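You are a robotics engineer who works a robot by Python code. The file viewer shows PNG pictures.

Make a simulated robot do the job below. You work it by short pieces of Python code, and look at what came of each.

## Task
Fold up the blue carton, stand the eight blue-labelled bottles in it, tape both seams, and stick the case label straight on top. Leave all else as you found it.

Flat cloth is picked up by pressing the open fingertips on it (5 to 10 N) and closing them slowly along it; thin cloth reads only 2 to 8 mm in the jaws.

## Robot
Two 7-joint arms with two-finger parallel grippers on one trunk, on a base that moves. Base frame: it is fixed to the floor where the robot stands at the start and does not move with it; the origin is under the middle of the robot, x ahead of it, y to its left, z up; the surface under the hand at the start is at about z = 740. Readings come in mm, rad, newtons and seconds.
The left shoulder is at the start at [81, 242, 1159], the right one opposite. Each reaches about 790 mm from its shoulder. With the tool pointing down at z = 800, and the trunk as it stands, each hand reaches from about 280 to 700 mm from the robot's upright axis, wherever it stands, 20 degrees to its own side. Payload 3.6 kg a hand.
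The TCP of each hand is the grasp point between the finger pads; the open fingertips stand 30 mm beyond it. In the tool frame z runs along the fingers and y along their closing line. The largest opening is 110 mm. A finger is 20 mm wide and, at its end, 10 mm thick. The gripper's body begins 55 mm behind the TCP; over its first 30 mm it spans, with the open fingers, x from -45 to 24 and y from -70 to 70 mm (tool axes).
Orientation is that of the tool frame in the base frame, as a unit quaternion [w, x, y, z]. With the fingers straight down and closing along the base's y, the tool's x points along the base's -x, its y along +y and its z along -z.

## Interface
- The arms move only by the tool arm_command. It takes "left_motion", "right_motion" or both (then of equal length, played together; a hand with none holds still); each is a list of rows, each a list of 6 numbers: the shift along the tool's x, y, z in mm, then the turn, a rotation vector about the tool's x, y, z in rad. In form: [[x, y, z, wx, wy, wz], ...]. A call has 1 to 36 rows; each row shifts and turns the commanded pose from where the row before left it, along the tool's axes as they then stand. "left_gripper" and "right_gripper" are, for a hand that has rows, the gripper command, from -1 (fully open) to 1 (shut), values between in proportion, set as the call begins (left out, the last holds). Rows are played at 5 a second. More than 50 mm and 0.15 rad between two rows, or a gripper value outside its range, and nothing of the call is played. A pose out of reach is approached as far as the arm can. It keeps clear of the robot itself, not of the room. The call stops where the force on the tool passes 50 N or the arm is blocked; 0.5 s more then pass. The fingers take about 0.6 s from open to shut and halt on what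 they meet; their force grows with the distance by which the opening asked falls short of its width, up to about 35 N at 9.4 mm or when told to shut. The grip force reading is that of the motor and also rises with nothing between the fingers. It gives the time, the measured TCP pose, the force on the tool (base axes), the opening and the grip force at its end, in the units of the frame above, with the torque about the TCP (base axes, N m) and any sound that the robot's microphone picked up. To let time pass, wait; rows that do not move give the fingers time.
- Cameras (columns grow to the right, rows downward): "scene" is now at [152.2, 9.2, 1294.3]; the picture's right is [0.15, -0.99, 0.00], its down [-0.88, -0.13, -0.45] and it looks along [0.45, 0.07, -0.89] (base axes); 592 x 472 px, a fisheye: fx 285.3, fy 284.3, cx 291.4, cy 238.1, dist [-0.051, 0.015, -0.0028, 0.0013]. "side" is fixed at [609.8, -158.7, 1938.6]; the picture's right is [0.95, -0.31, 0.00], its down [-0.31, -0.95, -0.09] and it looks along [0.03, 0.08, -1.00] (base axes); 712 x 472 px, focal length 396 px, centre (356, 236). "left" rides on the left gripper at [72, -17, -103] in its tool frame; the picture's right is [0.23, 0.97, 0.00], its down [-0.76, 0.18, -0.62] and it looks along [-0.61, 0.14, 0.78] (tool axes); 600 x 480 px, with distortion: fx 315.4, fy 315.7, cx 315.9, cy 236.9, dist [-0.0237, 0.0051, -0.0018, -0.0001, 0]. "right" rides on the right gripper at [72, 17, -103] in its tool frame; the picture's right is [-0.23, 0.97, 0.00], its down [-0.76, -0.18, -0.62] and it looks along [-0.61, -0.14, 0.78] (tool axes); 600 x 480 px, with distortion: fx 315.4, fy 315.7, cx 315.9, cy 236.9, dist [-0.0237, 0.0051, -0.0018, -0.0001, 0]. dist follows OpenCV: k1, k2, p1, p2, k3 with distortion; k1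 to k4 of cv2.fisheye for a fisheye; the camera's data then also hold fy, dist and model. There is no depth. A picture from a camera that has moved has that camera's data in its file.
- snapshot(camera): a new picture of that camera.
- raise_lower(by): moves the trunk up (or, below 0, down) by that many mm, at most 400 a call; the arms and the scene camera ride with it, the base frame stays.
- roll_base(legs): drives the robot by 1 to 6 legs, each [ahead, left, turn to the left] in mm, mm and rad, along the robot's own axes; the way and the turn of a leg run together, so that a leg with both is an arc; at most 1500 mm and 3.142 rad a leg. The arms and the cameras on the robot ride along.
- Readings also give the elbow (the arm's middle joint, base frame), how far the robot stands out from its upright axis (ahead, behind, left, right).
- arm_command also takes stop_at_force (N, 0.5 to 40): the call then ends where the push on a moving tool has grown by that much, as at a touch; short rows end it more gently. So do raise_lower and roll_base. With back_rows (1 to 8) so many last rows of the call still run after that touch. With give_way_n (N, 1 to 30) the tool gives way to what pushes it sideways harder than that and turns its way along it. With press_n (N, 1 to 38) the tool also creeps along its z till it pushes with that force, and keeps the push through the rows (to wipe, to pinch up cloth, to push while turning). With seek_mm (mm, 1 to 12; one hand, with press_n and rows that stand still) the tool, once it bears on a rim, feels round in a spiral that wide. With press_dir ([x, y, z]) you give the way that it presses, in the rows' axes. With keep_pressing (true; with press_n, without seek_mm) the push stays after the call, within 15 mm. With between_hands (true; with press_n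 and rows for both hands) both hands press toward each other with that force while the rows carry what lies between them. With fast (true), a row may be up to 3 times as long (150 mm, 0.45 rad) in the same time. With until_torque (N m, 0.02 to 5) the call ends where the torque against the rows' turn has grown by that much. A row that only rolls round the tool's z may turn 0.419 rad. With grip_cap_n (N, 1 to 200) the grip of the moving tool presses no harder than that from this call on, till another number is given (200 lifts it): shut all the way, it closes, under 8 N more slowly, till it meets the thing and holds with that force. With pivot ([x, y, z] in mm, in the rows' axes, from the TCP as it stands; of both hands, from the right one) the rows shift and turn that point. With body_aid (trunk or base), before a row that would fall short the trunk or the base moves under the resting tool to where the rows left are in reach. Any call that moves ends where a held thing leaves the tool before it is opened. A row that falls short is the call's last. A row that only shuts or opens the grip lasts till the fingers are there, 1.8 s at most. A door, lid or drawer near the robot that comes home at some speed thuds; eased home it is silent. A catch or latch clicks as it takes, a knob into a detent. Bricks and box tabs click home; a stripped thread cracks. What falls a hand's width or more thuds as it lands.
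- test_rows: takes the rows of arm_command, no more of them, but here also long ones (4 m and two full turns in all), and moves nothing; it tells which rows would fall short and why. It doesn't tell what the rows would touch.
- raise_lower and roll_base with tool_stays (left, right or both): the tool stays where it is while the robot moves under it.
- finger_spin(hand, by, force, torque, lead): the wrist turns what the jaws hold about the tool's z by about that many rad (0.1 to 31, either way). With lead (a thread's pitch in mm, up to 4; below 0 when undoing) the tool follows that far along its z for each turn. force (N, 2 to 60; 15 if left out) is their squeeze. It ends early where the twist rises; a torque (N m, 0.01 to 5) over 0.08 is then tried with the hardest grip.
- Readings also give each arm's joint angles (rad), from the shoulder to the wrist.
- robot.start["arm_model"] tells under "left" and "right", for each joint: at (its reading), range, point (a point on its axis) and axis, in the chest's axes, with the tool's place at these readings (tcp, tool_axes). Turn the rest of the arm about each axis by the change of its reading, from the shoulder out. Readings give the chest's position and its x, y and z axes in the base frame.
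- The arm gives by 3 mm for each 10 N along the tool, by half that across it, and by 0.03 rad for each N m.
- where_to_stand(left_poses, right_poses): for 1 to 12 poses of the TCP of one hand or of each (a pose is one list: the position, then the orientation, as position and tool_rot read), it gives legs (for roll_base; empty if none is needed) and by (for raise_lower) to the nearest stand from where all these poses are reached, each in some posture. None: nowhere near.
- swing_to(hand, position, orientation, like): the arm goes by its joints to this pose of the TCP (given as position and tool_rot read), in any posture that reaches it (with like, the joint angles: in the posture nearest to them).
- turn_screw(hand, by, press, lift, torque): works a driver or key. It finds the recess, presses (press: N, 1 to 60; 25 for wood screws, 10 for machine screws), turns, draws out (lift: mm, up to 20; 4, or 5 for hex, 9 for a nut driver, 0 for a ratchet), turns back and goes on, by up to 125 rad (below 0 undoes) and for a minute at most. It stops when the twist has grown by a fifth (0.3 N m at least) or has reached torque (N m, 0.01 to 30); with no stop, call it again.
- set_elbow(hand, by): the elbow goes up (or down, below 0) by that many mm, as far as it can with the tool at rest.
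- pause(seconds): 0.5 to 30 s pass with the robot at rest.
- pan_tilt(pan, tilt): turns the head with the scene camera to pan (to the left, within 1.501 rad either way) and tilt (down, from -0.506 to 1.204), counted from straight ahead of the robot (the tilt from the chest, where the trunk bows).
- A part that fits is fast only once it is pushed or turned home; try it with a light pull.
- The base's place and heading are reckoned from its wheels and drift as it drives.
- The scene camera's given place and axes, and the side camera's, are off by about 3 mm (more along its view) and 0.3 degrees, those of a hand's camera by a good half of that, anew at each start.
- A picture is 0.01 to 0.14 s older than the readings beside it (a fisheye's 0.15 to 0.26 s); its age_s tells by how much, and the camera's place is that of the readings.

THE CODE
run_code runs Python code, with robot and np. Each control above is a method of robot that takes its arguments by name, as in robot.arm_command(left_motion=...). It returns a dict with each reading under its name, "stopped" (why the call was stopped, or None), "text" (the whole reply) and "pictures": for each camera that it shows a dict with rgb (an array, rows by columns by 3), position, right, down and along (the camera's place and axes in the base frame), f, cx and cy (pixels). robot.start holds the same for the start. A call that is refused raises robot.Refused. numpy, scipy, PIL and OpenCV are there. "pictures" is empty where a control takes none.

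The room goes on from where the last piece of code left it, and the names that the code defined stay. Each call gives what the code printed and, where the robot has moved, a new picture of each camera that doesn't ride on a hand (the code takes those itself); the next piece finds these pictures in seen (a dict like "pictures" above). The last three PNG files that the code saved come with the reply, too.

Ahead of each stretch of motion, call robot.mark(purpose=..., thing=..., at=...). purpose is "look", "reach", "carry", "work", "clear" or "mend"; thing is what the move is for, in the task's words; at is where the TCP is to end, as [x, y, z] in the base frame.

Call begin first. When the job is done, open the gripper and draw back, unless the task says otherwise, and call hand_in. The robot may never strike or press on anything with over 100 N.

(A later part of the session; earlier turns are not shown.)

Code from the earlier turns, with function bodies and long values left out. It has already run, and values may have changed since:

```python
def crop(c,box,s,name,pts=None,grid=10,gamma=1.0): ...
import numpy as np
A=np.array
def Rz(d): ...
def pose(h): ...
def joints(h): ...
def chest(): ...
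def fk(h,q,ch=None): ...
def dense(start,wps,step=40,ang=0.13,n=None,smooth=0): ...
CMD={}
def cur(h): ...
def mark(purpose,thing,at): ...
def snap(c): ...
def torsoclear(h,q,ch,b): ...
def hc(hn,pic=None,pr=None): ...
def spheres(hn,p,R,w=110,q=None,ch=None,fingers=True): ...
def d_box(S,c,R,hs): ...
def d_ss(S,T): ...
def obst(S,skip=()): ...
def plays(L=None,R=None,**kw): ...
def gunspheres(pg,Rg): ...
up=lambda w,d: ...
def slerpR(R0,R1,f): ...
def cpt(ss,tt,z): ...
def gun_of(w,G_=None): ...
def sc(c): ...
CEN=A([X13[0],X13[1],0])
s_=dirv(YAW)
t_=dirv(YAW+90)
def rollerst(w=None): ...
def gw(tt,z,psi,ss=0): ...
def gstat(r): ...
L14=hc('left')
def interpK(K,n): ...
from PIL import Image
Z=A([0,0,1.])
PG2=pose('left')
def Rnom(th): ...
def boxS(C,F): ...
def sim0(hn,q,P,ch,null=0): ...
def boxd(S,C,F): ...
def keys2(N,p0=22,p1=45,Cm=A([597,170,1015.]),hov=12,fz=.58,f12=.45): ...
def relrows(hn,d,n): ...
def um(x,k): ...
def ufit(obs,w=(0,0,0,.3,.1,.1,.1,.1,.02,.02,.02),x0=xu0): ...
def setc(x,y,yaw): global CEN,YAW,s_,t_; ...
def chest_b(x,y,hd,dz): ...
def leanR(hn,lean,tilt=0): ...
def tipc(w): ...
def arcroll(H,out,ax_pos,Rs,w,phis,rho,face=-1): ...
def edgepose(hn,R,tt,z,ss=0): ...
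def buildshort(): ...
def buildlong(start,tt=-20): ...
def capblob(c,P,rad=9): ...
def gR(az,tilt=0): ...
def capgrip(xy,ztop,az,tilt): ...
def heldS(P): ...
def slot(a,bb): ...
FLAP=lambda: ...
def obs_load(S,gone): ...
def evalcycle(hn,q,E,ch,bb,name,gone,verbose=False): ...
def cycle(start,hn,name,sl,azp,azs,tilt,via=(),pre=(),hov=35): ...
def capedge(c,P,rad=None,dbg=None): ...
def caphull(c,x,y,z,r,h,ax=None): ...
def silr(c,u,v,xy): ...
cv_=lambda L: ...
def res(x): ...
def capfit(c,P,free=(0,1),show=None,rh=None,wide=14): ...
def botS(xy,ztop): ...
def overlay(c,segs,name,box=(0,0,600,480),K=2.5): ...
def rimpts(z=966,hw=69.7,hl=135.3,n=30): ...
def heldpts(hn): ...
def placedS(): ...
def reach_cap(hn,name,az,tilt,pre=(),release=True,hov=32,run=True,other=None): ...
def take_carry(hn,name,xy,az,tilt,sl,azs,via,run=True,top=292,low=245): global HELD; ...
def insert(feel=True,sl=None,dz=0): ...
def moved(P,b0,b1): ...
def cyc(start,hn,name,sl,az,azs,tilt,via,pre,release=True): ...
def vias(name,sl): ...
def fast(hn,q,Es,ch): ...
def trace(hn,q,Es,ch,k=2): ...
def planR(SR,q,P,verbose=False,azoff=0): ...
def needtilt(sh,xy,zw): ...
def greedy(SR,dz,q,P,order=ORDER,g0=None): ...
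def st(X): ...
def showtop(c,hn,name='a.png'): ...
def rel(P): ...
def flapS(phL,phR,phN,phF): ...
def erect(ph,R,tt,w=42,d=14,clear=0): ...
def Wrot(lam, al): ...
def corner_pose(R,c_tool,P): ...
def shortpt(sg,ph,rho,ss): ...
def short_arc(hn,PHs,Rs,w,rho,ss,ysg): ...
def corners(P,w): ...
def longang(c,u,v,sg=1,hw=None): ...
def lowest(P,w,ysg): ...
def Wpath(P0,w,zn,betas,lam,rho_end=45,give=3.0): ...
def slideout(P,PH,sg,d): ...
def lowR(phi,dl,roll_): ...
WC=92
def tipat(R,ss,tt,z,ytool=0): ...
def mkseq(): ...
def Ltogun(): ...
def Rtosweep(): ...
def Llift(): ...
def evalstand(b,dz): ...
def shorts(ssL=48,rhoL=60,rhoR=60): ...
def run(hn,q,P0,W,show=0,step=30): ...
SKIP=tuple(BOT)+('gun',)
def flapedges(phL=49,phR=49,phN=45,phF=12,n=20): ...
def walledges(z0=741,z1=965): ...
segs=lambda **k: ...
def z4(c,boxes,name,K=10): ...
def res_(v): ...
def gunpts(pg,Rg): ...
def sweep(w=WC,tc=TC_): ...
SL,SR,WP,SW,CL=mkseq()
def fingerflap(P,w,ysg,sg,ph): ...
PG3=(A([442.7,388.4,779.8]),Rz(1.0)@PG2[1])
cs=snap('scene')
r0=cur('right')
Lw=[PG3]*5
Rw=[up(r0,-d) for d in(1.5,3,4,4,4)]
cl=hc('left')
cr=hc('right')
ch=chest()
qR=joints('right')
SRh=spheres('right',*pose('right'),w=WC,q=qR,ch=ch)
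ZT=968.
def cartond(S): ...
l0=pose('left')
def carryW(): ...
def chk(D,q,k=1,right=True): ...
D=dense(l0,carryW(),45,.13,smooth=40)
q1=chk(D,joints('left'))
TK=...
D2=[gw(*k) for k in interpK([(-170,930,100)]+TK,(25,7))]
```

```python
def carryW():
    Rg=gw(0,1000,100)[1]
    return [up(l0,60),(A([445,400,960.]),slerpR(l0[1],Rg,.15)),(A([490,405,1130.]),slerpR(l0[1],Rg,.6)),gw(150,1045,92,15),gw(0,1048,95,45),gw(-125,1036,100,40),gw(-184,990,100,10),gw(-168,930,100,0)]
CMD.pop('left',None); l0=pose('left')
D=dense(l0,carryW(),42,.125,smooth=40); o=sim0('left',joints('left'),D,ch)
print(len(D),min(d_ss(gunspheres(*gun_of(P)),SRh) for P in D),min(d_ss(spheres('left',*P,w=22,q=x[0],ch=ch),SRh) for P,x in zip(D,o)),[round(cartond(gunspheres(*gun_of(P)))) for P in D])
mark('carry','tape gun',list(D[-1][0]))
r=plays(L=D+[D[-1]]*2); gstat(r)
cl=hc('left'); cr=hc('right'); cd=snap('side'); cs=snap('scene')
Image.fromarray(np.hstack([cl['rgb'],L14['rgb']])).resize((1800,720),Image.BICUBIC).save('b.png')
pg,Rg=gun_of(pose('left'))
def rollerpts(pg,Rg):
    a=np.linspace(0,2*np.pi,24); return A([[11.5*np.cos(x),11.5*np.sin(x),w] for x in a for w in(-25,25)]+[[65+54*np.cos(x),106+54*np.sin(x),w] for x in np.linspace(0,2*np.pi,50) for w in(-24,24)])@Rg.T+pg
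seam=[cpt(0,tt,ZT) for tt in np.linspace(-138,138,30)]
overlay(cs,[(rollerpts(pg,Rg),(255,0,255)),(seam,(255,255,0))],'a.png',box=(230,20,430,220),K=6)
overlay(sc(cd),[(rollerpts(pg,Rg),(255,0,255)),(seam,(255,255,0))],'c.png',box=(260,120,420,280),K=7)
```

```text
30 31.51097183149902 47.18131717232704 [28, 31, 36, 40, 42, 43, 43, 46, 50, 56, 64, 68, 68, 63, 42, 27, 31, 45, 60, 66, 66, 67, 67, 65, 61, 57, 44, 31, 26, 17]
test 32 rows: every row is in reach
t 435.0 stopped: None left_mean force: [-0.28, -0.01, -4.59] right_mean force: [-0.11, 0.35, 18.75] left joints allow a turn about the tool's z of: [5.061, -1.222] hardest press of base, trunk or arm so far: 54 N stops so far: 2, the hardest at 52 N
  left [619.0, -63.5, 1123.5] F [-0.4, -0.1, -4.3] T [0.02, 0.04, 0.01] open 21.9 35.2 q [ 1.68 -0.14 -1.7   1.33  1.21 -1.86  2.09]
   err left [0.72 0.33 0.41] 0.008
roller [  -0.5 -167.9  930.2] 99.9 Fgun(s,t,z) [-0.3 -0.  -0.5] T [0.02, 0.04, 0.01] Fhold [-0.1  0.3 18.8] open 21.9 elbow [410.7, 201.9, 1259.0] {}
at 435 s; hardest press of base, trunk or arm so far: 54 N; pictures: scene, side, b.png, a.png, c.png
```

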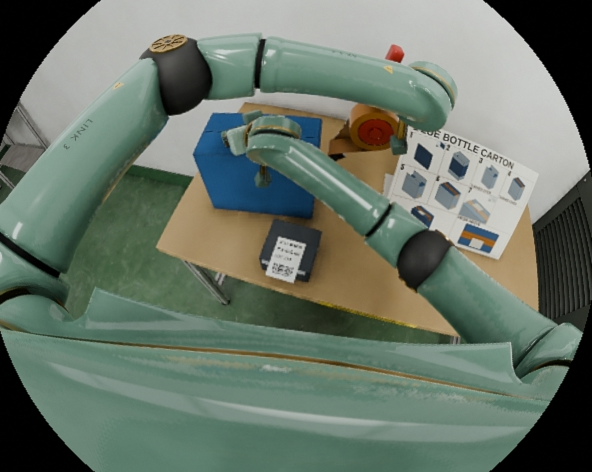

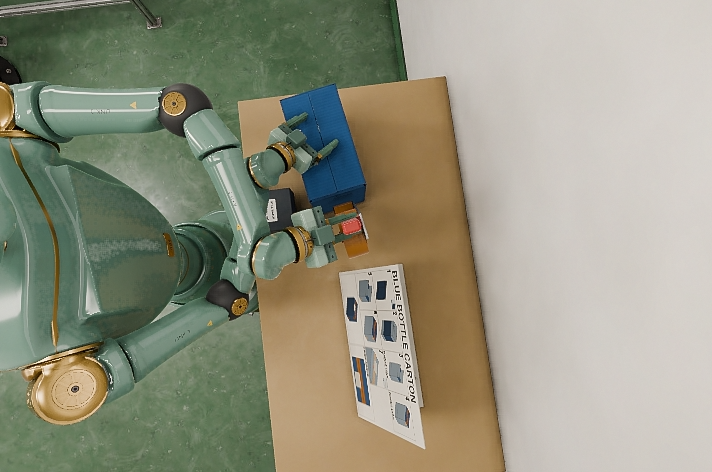

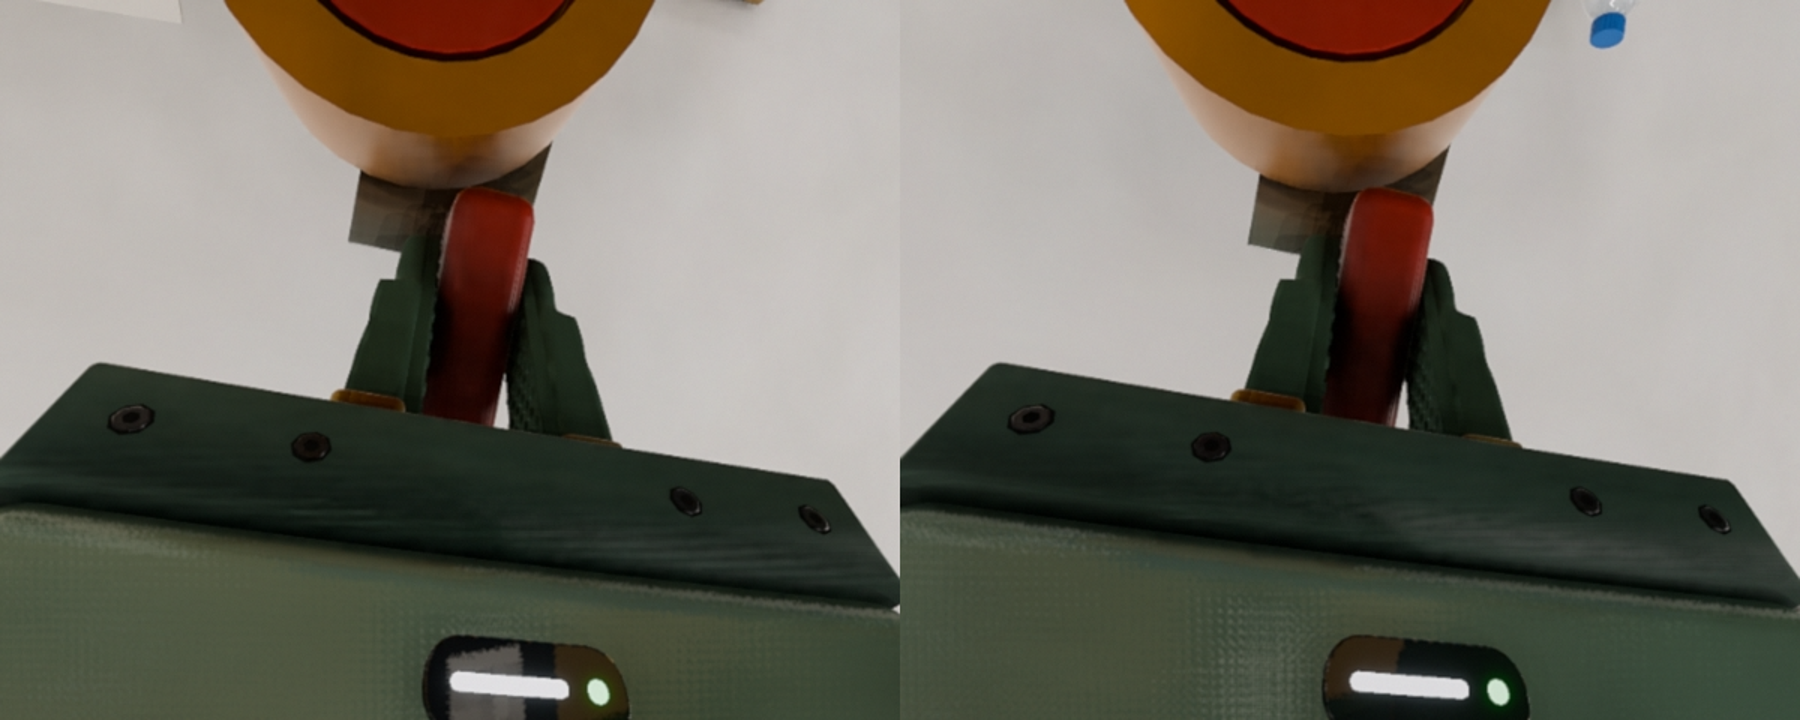

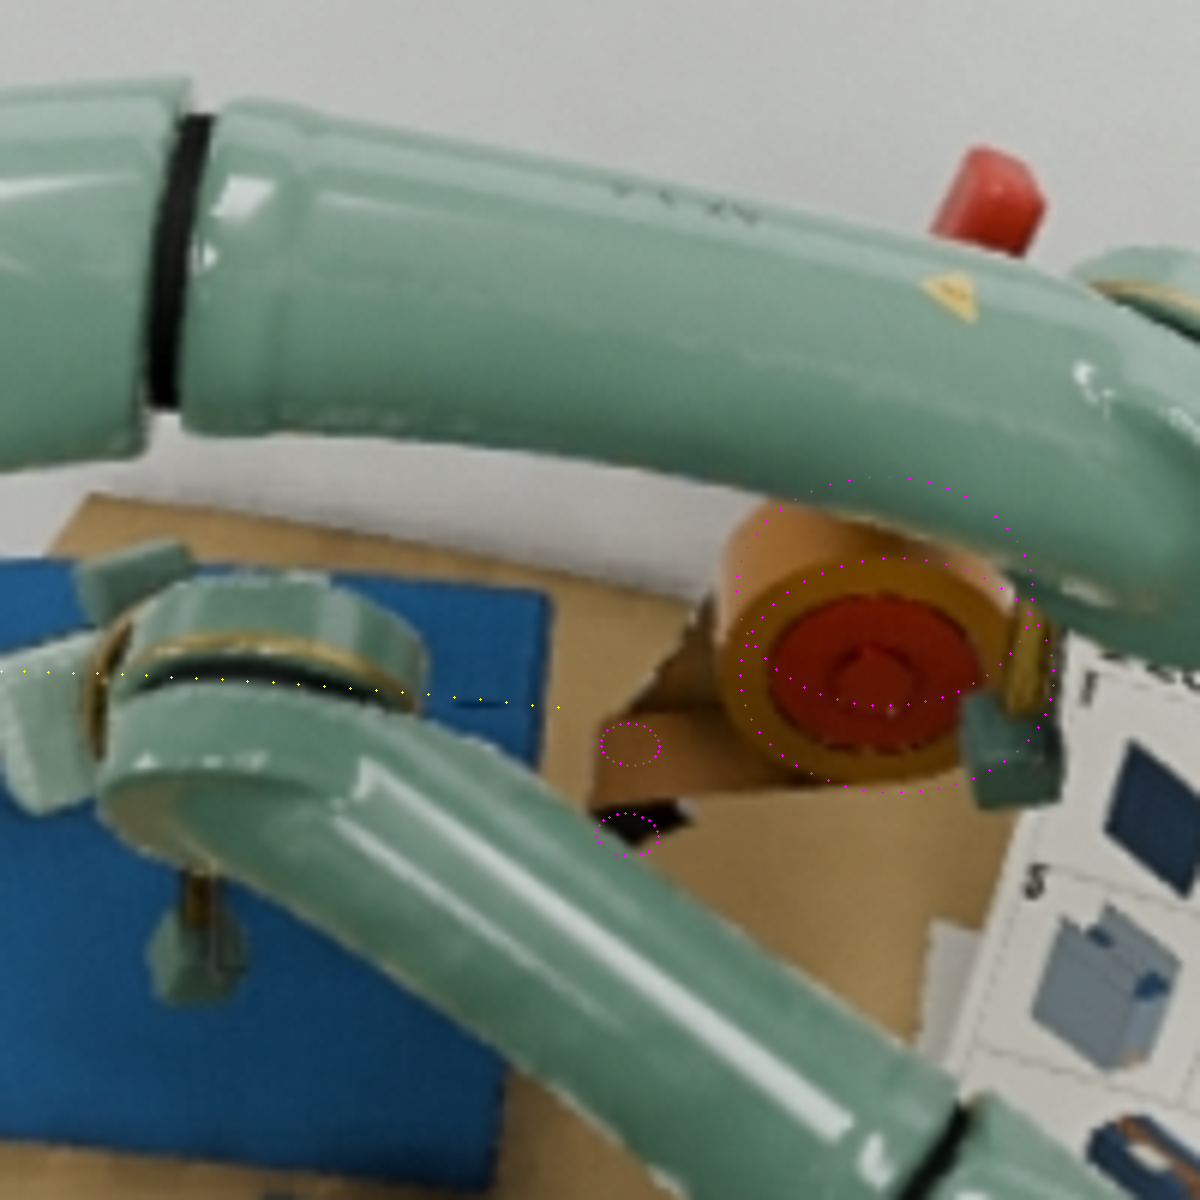

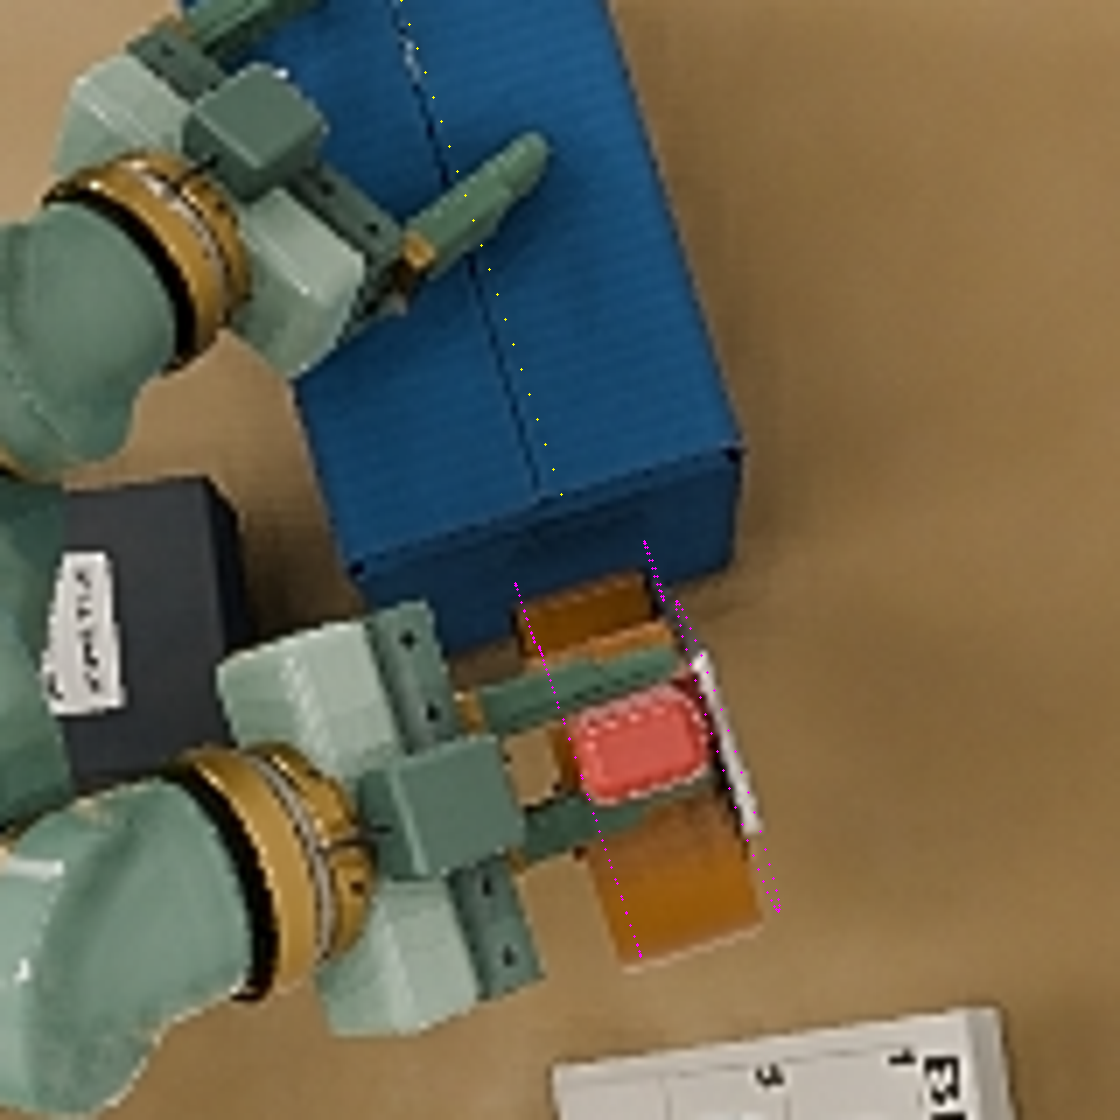

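```python
mark('work','tape on top seam',list(gw(-137.5,956,100)[0]))
K=[(-158,930,100),(-150,930,100),(-143,930,100),(-137.5,930,100),(-137.5,931,100),(-137.5,938,100),(-137.5,946,100),(-137.5,952,100),(-137.5,956,100),(-137.5,956,100),(-137.5,956,100)]
r=plays(L=[gw(*k) for k in K]); gstat(r); print(r['text'][-600:])
cd=snap('side'); cs=snap('scene'); cr=hc('right')
crop(cs,(280,80,420,200),8,'a.png',grid=0); crop(cd,(290,160,400,270),10,'c.png',grid=0)
```

```text
test 11 rows: every row is in reach
t 437.3 stopped: None left_mean force: [-0.14, -5.36, -5.04] right_mean force: [-0.17, -0.41, 18.96] left joints allow a turn about the tool's z of: [5.061, -1.222] heard: rip hardest press of base, trunk or arm so far: 54 N stops so far: 2, the hardest at 52 N
  left [619.9, -34.8, 1148.3] F [0.4, -5.3, -4.4] T [-1.0, 0.02, -0.06] open 21.9 35.2 q [ 1.73 -0.03 -1.67  1.48  1.25 -1.89  2.11]
   err left [ 1.59 -1.47 -0.79] 0.034
roller [   1.2 -145.5  952.9] 98.1 Fgun(s,t,z) [-0.1 -5.4 -1. ] T [-1.0, 0.02, -0.06] Fhold [-0.2 -0.4 19. ] open 21.9 elbow [417.5, 235.4, 1275.1] {'heard': 'rip'}
t_opening: 91.6
right_finger_force: 0.0
right_joint angles: [0.869, -0.154, -1.045, 1.285, 0.337, -1.096, 0.955]
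right_elbow: [324.8, -134.9, 1050.0]
left joints allow a turn about the tool's z of: [5.061, -1.222]
trunk travel left (down, up): [-372.0, 392.0]
robot x, y, heading: [50.3, 39.7, -0.017]
stands out: [615.0, 325.0, 296.0, 304.0]
chest position: [83.1, 38.7, 1257.6]
chest axes: [[0.9956, -0.0215, -0.0907], [0.0217, 0.9998, 0.0011], [0.0906, -0.003, 0.9959]]
head pan, tilt: [0.145, 1.103]
heard: rip
hardest press of base, trunk or arm so far: 54 N
stops so far: 2, the hardest at 52 N
at 437 s; hardest press of base, trunk or arm so far: 54 N; pictures: scene, side, a.png, c.png
```

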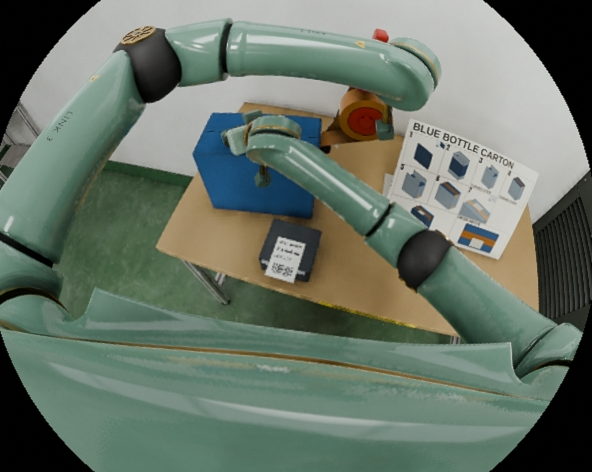

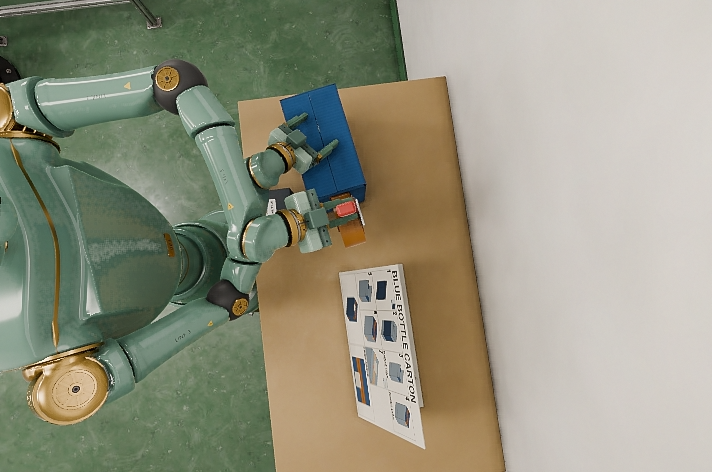

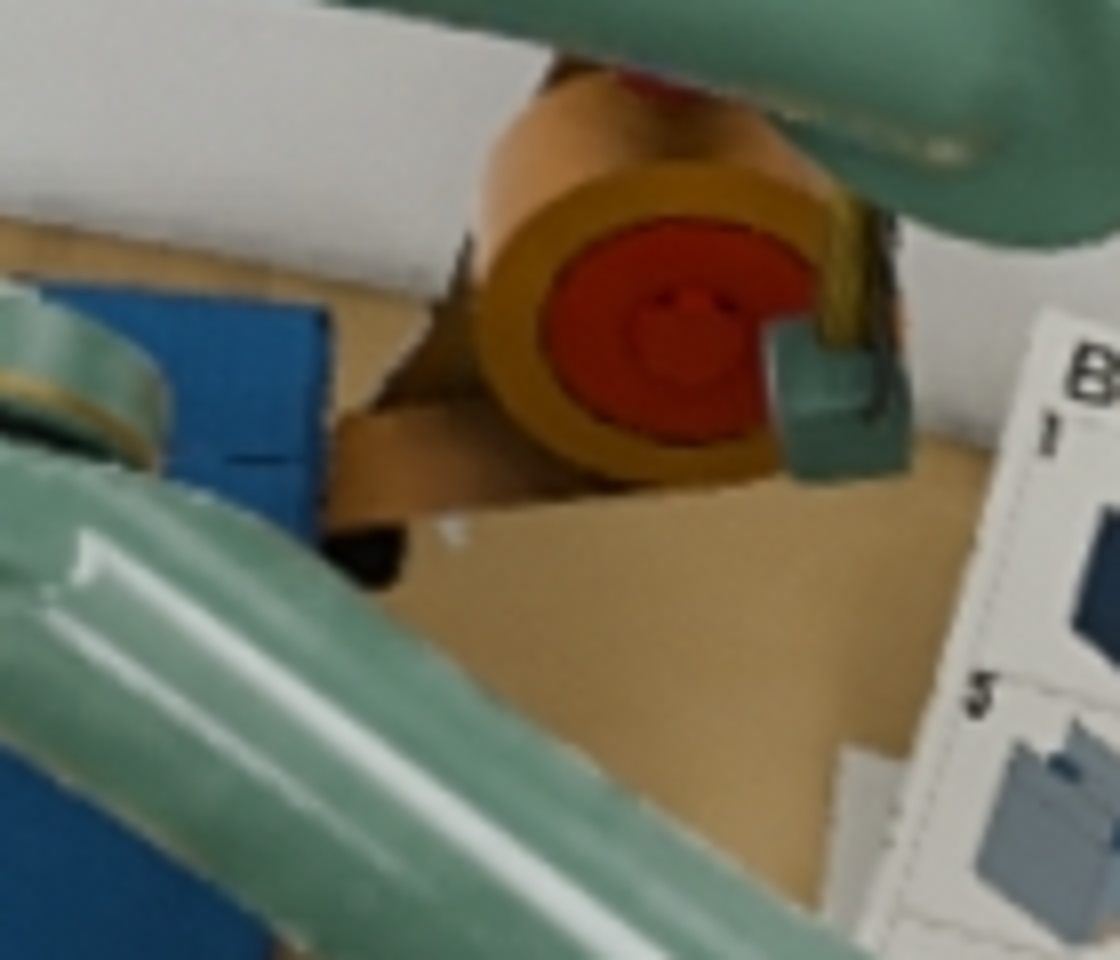

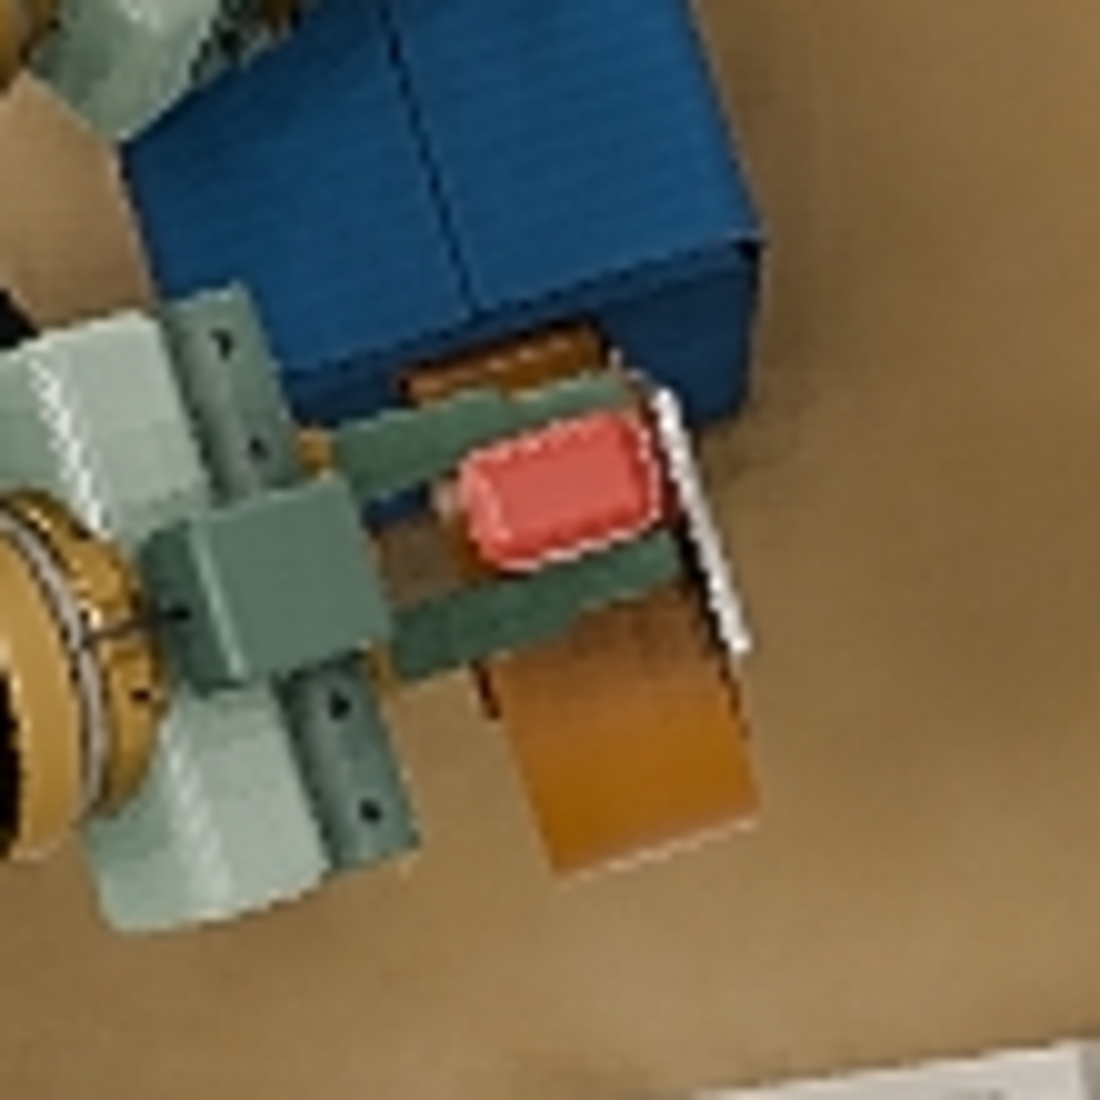

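```python
K=[(-141,961,100,-.5),(-147,967,100,-1),(-150,974,99.5,-2),(-147,980,99,-2.5),(-140,983,98,-3),(-133,982,97,-3),(-128,979,96,-3),(-124,975.5,95,-3),(-116,974,94,-3),(-105,974,93,-3),(-94,974,92,-3),(-82,974,91,-3),(-82,974,91,-3),(-82,974,91,-3)]
Lw=[gw(*k) for k in K]
SRh=spheres('right',*pose('right'),w=WC,q=joints('right'),ch=chest()); o=sim0('left',joints('left'),Lw,chest())
print(min(d_ss(gunspheres(*gun_of(P)),SRh) for P in Lw),min(d_ss(spheres('left',*P,w=22,q=x[0],ch=chest()),SRh) for P,x in zip(Lw,o)))
mark('work','tape on top seam',list(Lw[-1][0]))
r=plays(L=Lw); gstat(r)
cd=snap('side'); cs=snap('scene'); cr=hc('right')
crop(cs,(240,50,400,200),7,'a.png',grid=0); crop(cd,(270,130,390,250),9,'c.png',grid=0); Image.fromarray(cr['rgb']).resize((1200,960),Image.BICUBIC).save('b.png')
```

```text
25.902404564143268 24.736762361526928
test 14 rows: every row is in reach
t 440.4 stopped: None left_mean force: [-0.1, -0.34, 4.53] right_mean force: [0.3, 0.13, 17.99] left joints allow a turn about the tool's z of: [5.411, -1.92] heard: rip hardest press of base, trunk or arm so far: 54 N stops so far: 2, the hardest at 52 N
  left [616.3, 53.8, 1179.8] F [0.1, 0.0, 5.7] T [0.25, 0.05, 0.03] open 21.9 35.1 q [ 1.76  0.29 -1.6   1.8   1.25 -1.85  2.14]
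   err left [0.91 0.55 3.97] 0.005
roller [ -2.1 -80.4 978.2] 91.3 Fgun(s,t,z) [-0.1 -0.3  8.6] T [0.25, 0.05, 0.03] Fhold [ 0.3  0.1 18. ] open 21.9 elbow [414.8, 339.4, 1284.3] {'heard': 'rip'}
at 440 s; hardest press of base, trunk or arm so far: 54 N; pictures: scene, side, a.png, c.png, b.png
```

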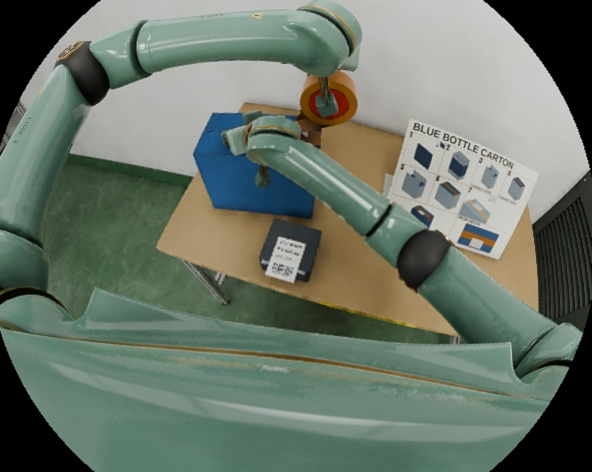

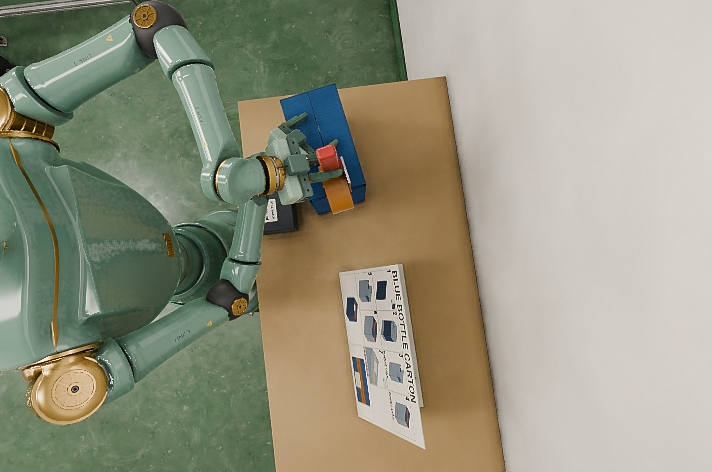

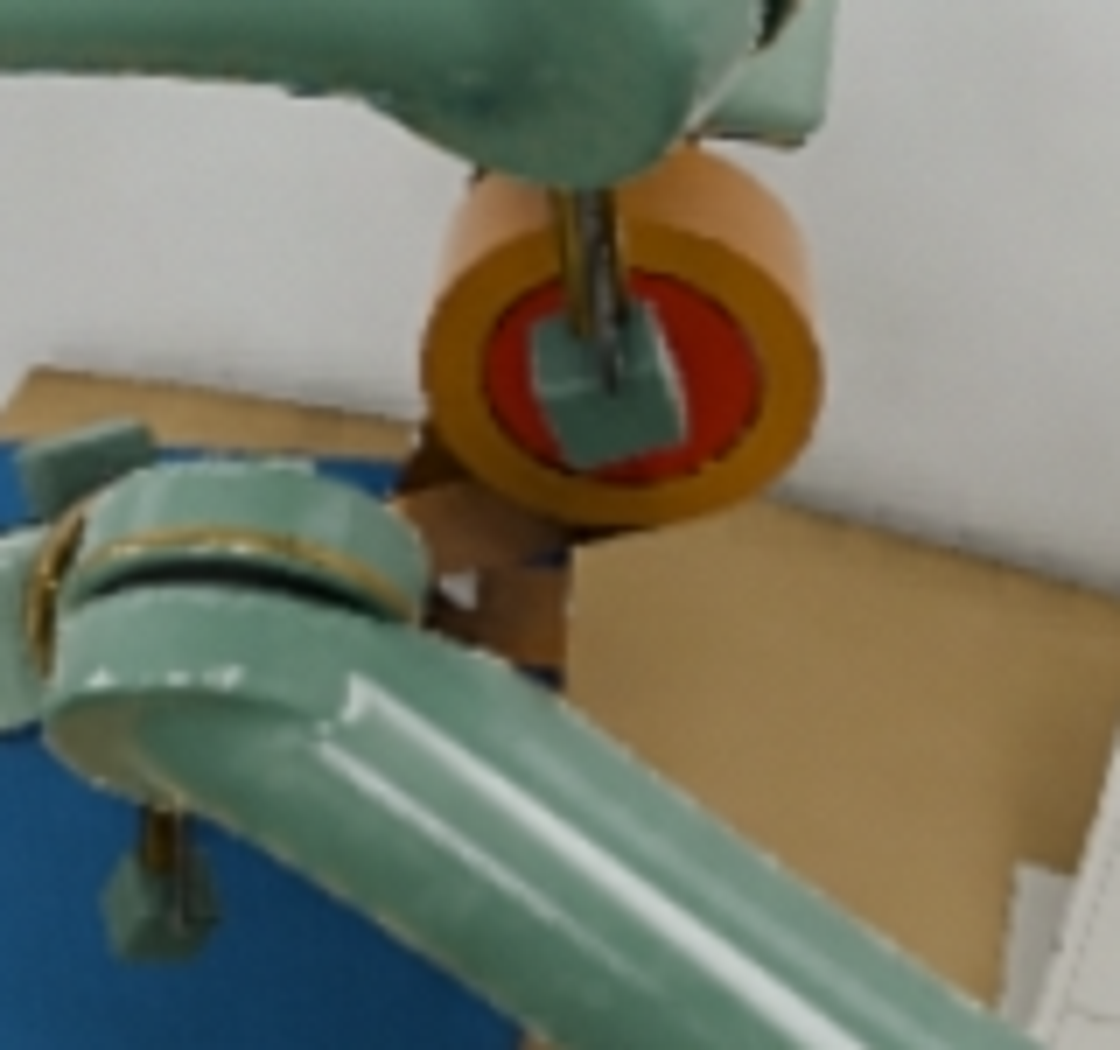

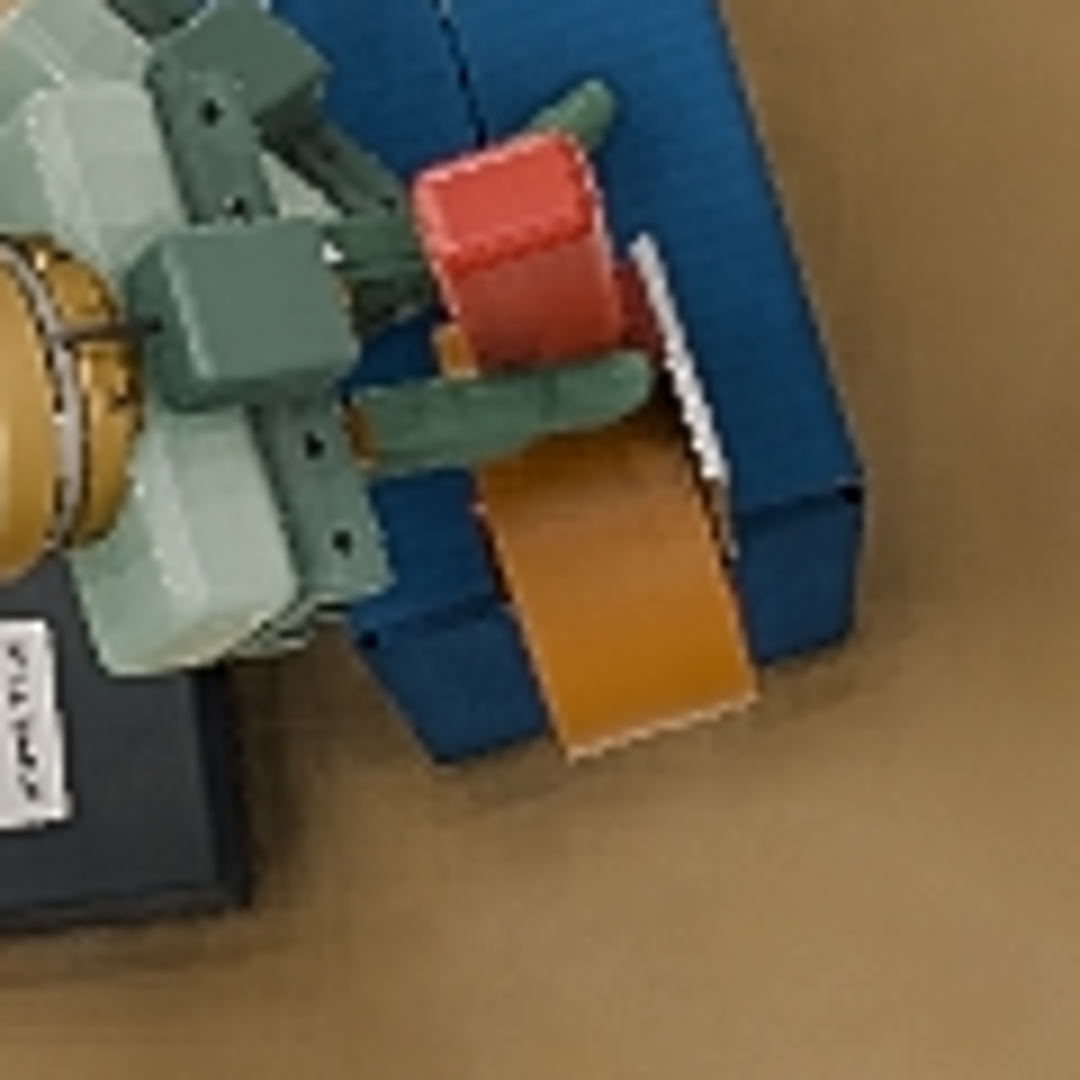

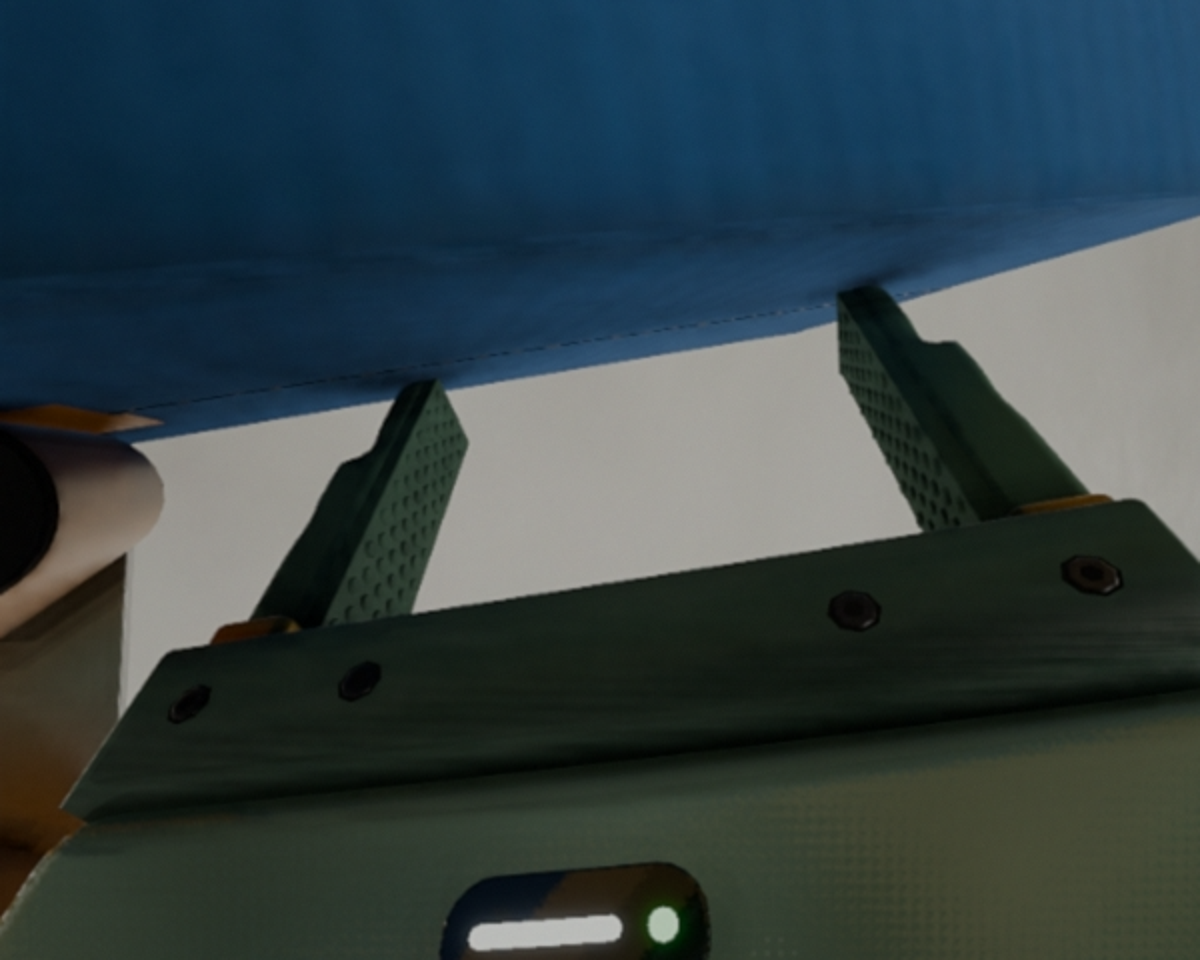

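```python
ch=chest(); bb=(50.3,39.7,-.017); r0=cur('right')
RW=[(r0[0]+[-1,0,7],r0[1]),(r0[0]+[-4,1,16],r0[1]),tipat(lowR(46,28,0),-48,42,986),tipat(lowR(64,25,0),-122,30,986),tipat(lowR(70,33,0),-138,-150,990),tipat(lowR(70,45,0),-115,-330,1010)]
Rp=[r0,r0]+RW[:2]+dense(RW[1],RW[2:],32,.1,smooth=25)
Lp=[gw(-77,973,90.6,-3),gw(-72,972,90.3,-3)]; Lp+=[Lp[-1]]*(len(Rp)-2)
oR=sim0('right',joints('right'),Rp,ch); oL=sim0('left',joints('left'),[up(P,6) for P in Lp],ch)
for i,(a,b_) in enumerate(zip(Rp,Lp)):
    a=up(a,9) if i<2 else a; b_=up(b_,6)
    S=spheres('right',*a,w=WC,q=oR[i][0],ch=ch); Ob=obst(S,SKIP); kk=min(Ob,key=Ob.get)
    print(i,a[0].round(),oR[i][0].round(2),'tor',round(torsoclear('right',oR[i][0],ch,bb)),'L',round(d_ss(S,spheres('left',*b_,w=22,q=oL[i][0],ch=ch))),'gun',round(d_ss(S,gunspheres(*gun_of(b_)))),'cart',round(cartond(S)),kk,round(Ob[kk]),corners(a,WC)[2:].tolist())
```

```text
0 [614. 191. 992.] [ 0.87 -0.16 -1.05  1.26  0.35 -1.09  0.95] tor 76 L 26 gun 21 cart 1 disp 147 [[30.0, -22.0, 968.0], [-27.0, 74.0, 968.0]]
1 [614. 191. 992.] [ 0.87 -0.16 -1.05  1.26  0.35 -1.09  0.95] tor 76 L 21 gun 17 cart 1 disp 147 [[30.0, -22.0, 968.0], [-27.0, 74.0, 968.0]]
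2 [613. 191. 990.] [ 0.87 -0.16 -1.04  1.28  0.36 -1.12  0.95] tor 77 L 23 gun 17 cart -1 disp 145 [[29.0, -22.0, 966.0], [-28.0, 74.0, 966.0]]
3 [610. 192. 999.] [ 0.87 -0.16 -1.03  1.3   0.37 -1.16  0.96] tor 77 L 17 gun 19 cart 8 disp 154 [[26.0, -21.0, 975.0], [-31.0, 75.0, 975.0]]
4 [594. 194. 999.] [ 0.86 -0.11 -1.06  1.38  0.41 -1.1   0.89] tor 82 L 14 gun 25 cart 8 disp 150 [[14.0, -14.0, 975.0], [-52.0, 76.0, 976.0]]
5 [ 578.  196. 1000.] [ 0.85 -0.05 -1.09  1.45  0.46 -1.04  0.83] tor 87 L 14 gun 31 cart 9 disp 146 [[1.0, -7.0, 976.0], [-72.0, 77.0, 977.0]]
6 [ 561.  197. 1000.] [ 0.85  0.   -1.13  1.52  0.5  -0.97  0.76] tor 93 L 16 gun 36 cart 10 disp 143 [[-13.0, -1.0, 977.0], [-93.0, 76.0, 977.0]]
7 [ 542.  193. 1000.] [ 0.85  0.07 -1.17  1.59  0.57 -0.91  0.69] tor 95 L 18 gun 43 cart 10 disp 140 [[-30.0, 1.0, 977.0], [-118.0, 69.0, 978.0]]
8 [521. 188. 999.] [ 0.86  0.13 -1.21  1.66  0.65 -0.85  0.61] tor 99 L 23 gun 51 cart 10 disp 138 [[-49.0, 1.0, 977.0], [-143.0, 61.0, 978.0]]
9 [503. 180. 999.] [ 0.89  0.2  -1.25  1.72  0.73 -0.77  0.53] tor 103 L 30 gun 60 cart 10 disp 135 [[-67.0, -0.0, 978.0], [-165.0, 51.0, 978.0]]
10 [ 494.  159. 1000.] [ 0.91  0.28 -1.27  1.79  0.8  -0.76  0.49] tor 107 L 35 gun 56 cart 12 disp 138 [[-76.0, -20.0, 978.0], [-176.0, 27.0, 978.0]]
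11 [ 492.  128. 1001.] [ 0.94  0.38 -1.29  1.86  0.88 -0.75  0.46] tor 117 L 45 gun 50 cart 14 disp 143 [[-78.0, -50.0, 979.0], [-179.0, -4.0, 979.0]]
12 [ 490.   98. 1002.] [ 0.98  0.48 -1.31  1.92  0.97 -0.73  0.41] tor 129 L 60 gun 50 cart 16 disp 152 [[-80.0, -80.0, 980.0], [-182.0, -36.0, 979.0]]
13 [ 487.   67. 1004.] [ 1.02  0.58 -1.34  1.96  1.06 -0.7   0.35] tor 140 L 67 gun 53 cart 18 disp 166 [[-83.0, -110.0, 980.0], [-185.0, -68.0, 980.0]]
14 [ 485.   36. 1005.] [ 1.06  0.68 -1.37  2.    1.17 -0.66  0.26] tor 151 L 76 gun 65 cart 20 disp 167 [[-85.0, -140.0, 981.0], [-188.0, -100.0, 981.0]]
15 [ 484.    6. 1007.] [ 1.11  0.77 -1.4   2.03  1.3  -0.63  0.14] tor 165 L 89 gun 71 cart 36 disp 168 [[-86.0, -170.0, 982.0], [-191.0, -131.0, 982.0]]
16 [ 486.  -24. 1010.] [ 1.16  0.85 -1.43  2.04  1.44 -0.63  0.03] tor 180 L 104 gun 77 cart 61 disp 171 [[-84.0, -201.0, 985.0], [-189.0, -163.0, 985.0]]
17 [ 490.  -54. 1014.] [ 1.2   0.92 -1.44  2.04  1.58 -0.66 -0.08] tor 197 L 121 gun 86 cart 89 card 166 [[-80.0, -231.0, 989.0], [-185.0, -193.0, 989.0]]
18 [ 495.  -84. 1018.] [ 1.23  0.99 -1.44  2.03  1.72 -0.7  -0.19] tor 212 L 142 gun 102 cart 118 card 151 [[-77.0, -262.0, 992.0], [-181.0, -224.0, 992.0]]
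19 [ 499. -114. 1023.] [ 1.25  1.05 -1.43  2.01  1.85 -0.76 -0.28] tor 225 L 164 gun 122 cart 148 card 138 [[-73.0, -293.0, 996.0], [-177.0, -255.0, 996.0]]
20 [ 503. -144. 1027.] [ 1.27  1.1  -1.41  1.98  1.96 -0.84 -0.36] tor 237 L 188 gun 145 cart 172 card 129 [[-69.0, -324.0, 1000.0], [-173.0, -286.0, 1000.0]]
21 [ 507. -175. 1031.] [ 1.28  1.15 -1.4   1.94  2.06 -0.92 -0.43] tor 246 L 212 gun 169 cart 196 card 123 [[-65.0, -355.0, 1003.0], [-169.0, -317.0, 1003.0]]
at 440 s; hardest press of base, trunk or arm so far: 54 N; pictures: none, as the robot has not moved
```

```python
mark('clear','blue carton top flaps',list(Rp[-1][0]))
r=plays(L=Lp,R=Rp); gstat(r)
cd=snap('side'); cs=snap('scene'); cr=hc('right')
crop(cs,(180,50,380,220),6,'a.png',grid=0); crop(cd,(250,70,400,240),7,'c.png',grid=0); overlay(cr,[(seam,(255,255,0)),(walledges(),(255,255,0))],'b.png',K=2)
```

```text
test 22 rows: every row is in reach
t 445.3 stopped: None left joints allow a turn about the tool's z of: [5.411, -1.92] right joints allow a turn about the tool's z of: [4.014, -2.618] hardest press of base, trunk or arm so far: 54 N stops so far: 2, the hardest at 52 N
  left [616.2, 66.2, 1179.4] F [-1.2, -1.3, 10.0] T [0.38, 0.21, 0.03] open 21.9 34.4 q [ 1.76  0.33 -1.6   1.83  1.24 -1.85  2.14]
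  right [505.8, -175.9, 1032.1] F [-0.3, 0.0, -0.2] T [-0.01, 0.01, 0.04] open 91.6 0.1 q [ 1.26  1.16 -1.37  1.95  2.05 -0.92 -0.42]
   err left [0.8  0.48 5.09] 0.016
   err right [-1.11 -1.35  0.89] 0.007
roller [ -1.8 -68.6 977.7] 91.1 Fgun(s,t,z) [-1.2 -1.3 14. ] T [0.38, 0.21, 0.03] Fhold [-0.3 -0.  -0.2] open 21.9 elbow [414.8, 348.8, 1285.7] {}
at 445 s; hardest press of base, trunk or arm so far: 54 N; pictures: scene, side, a.png, c.png, b.png
```

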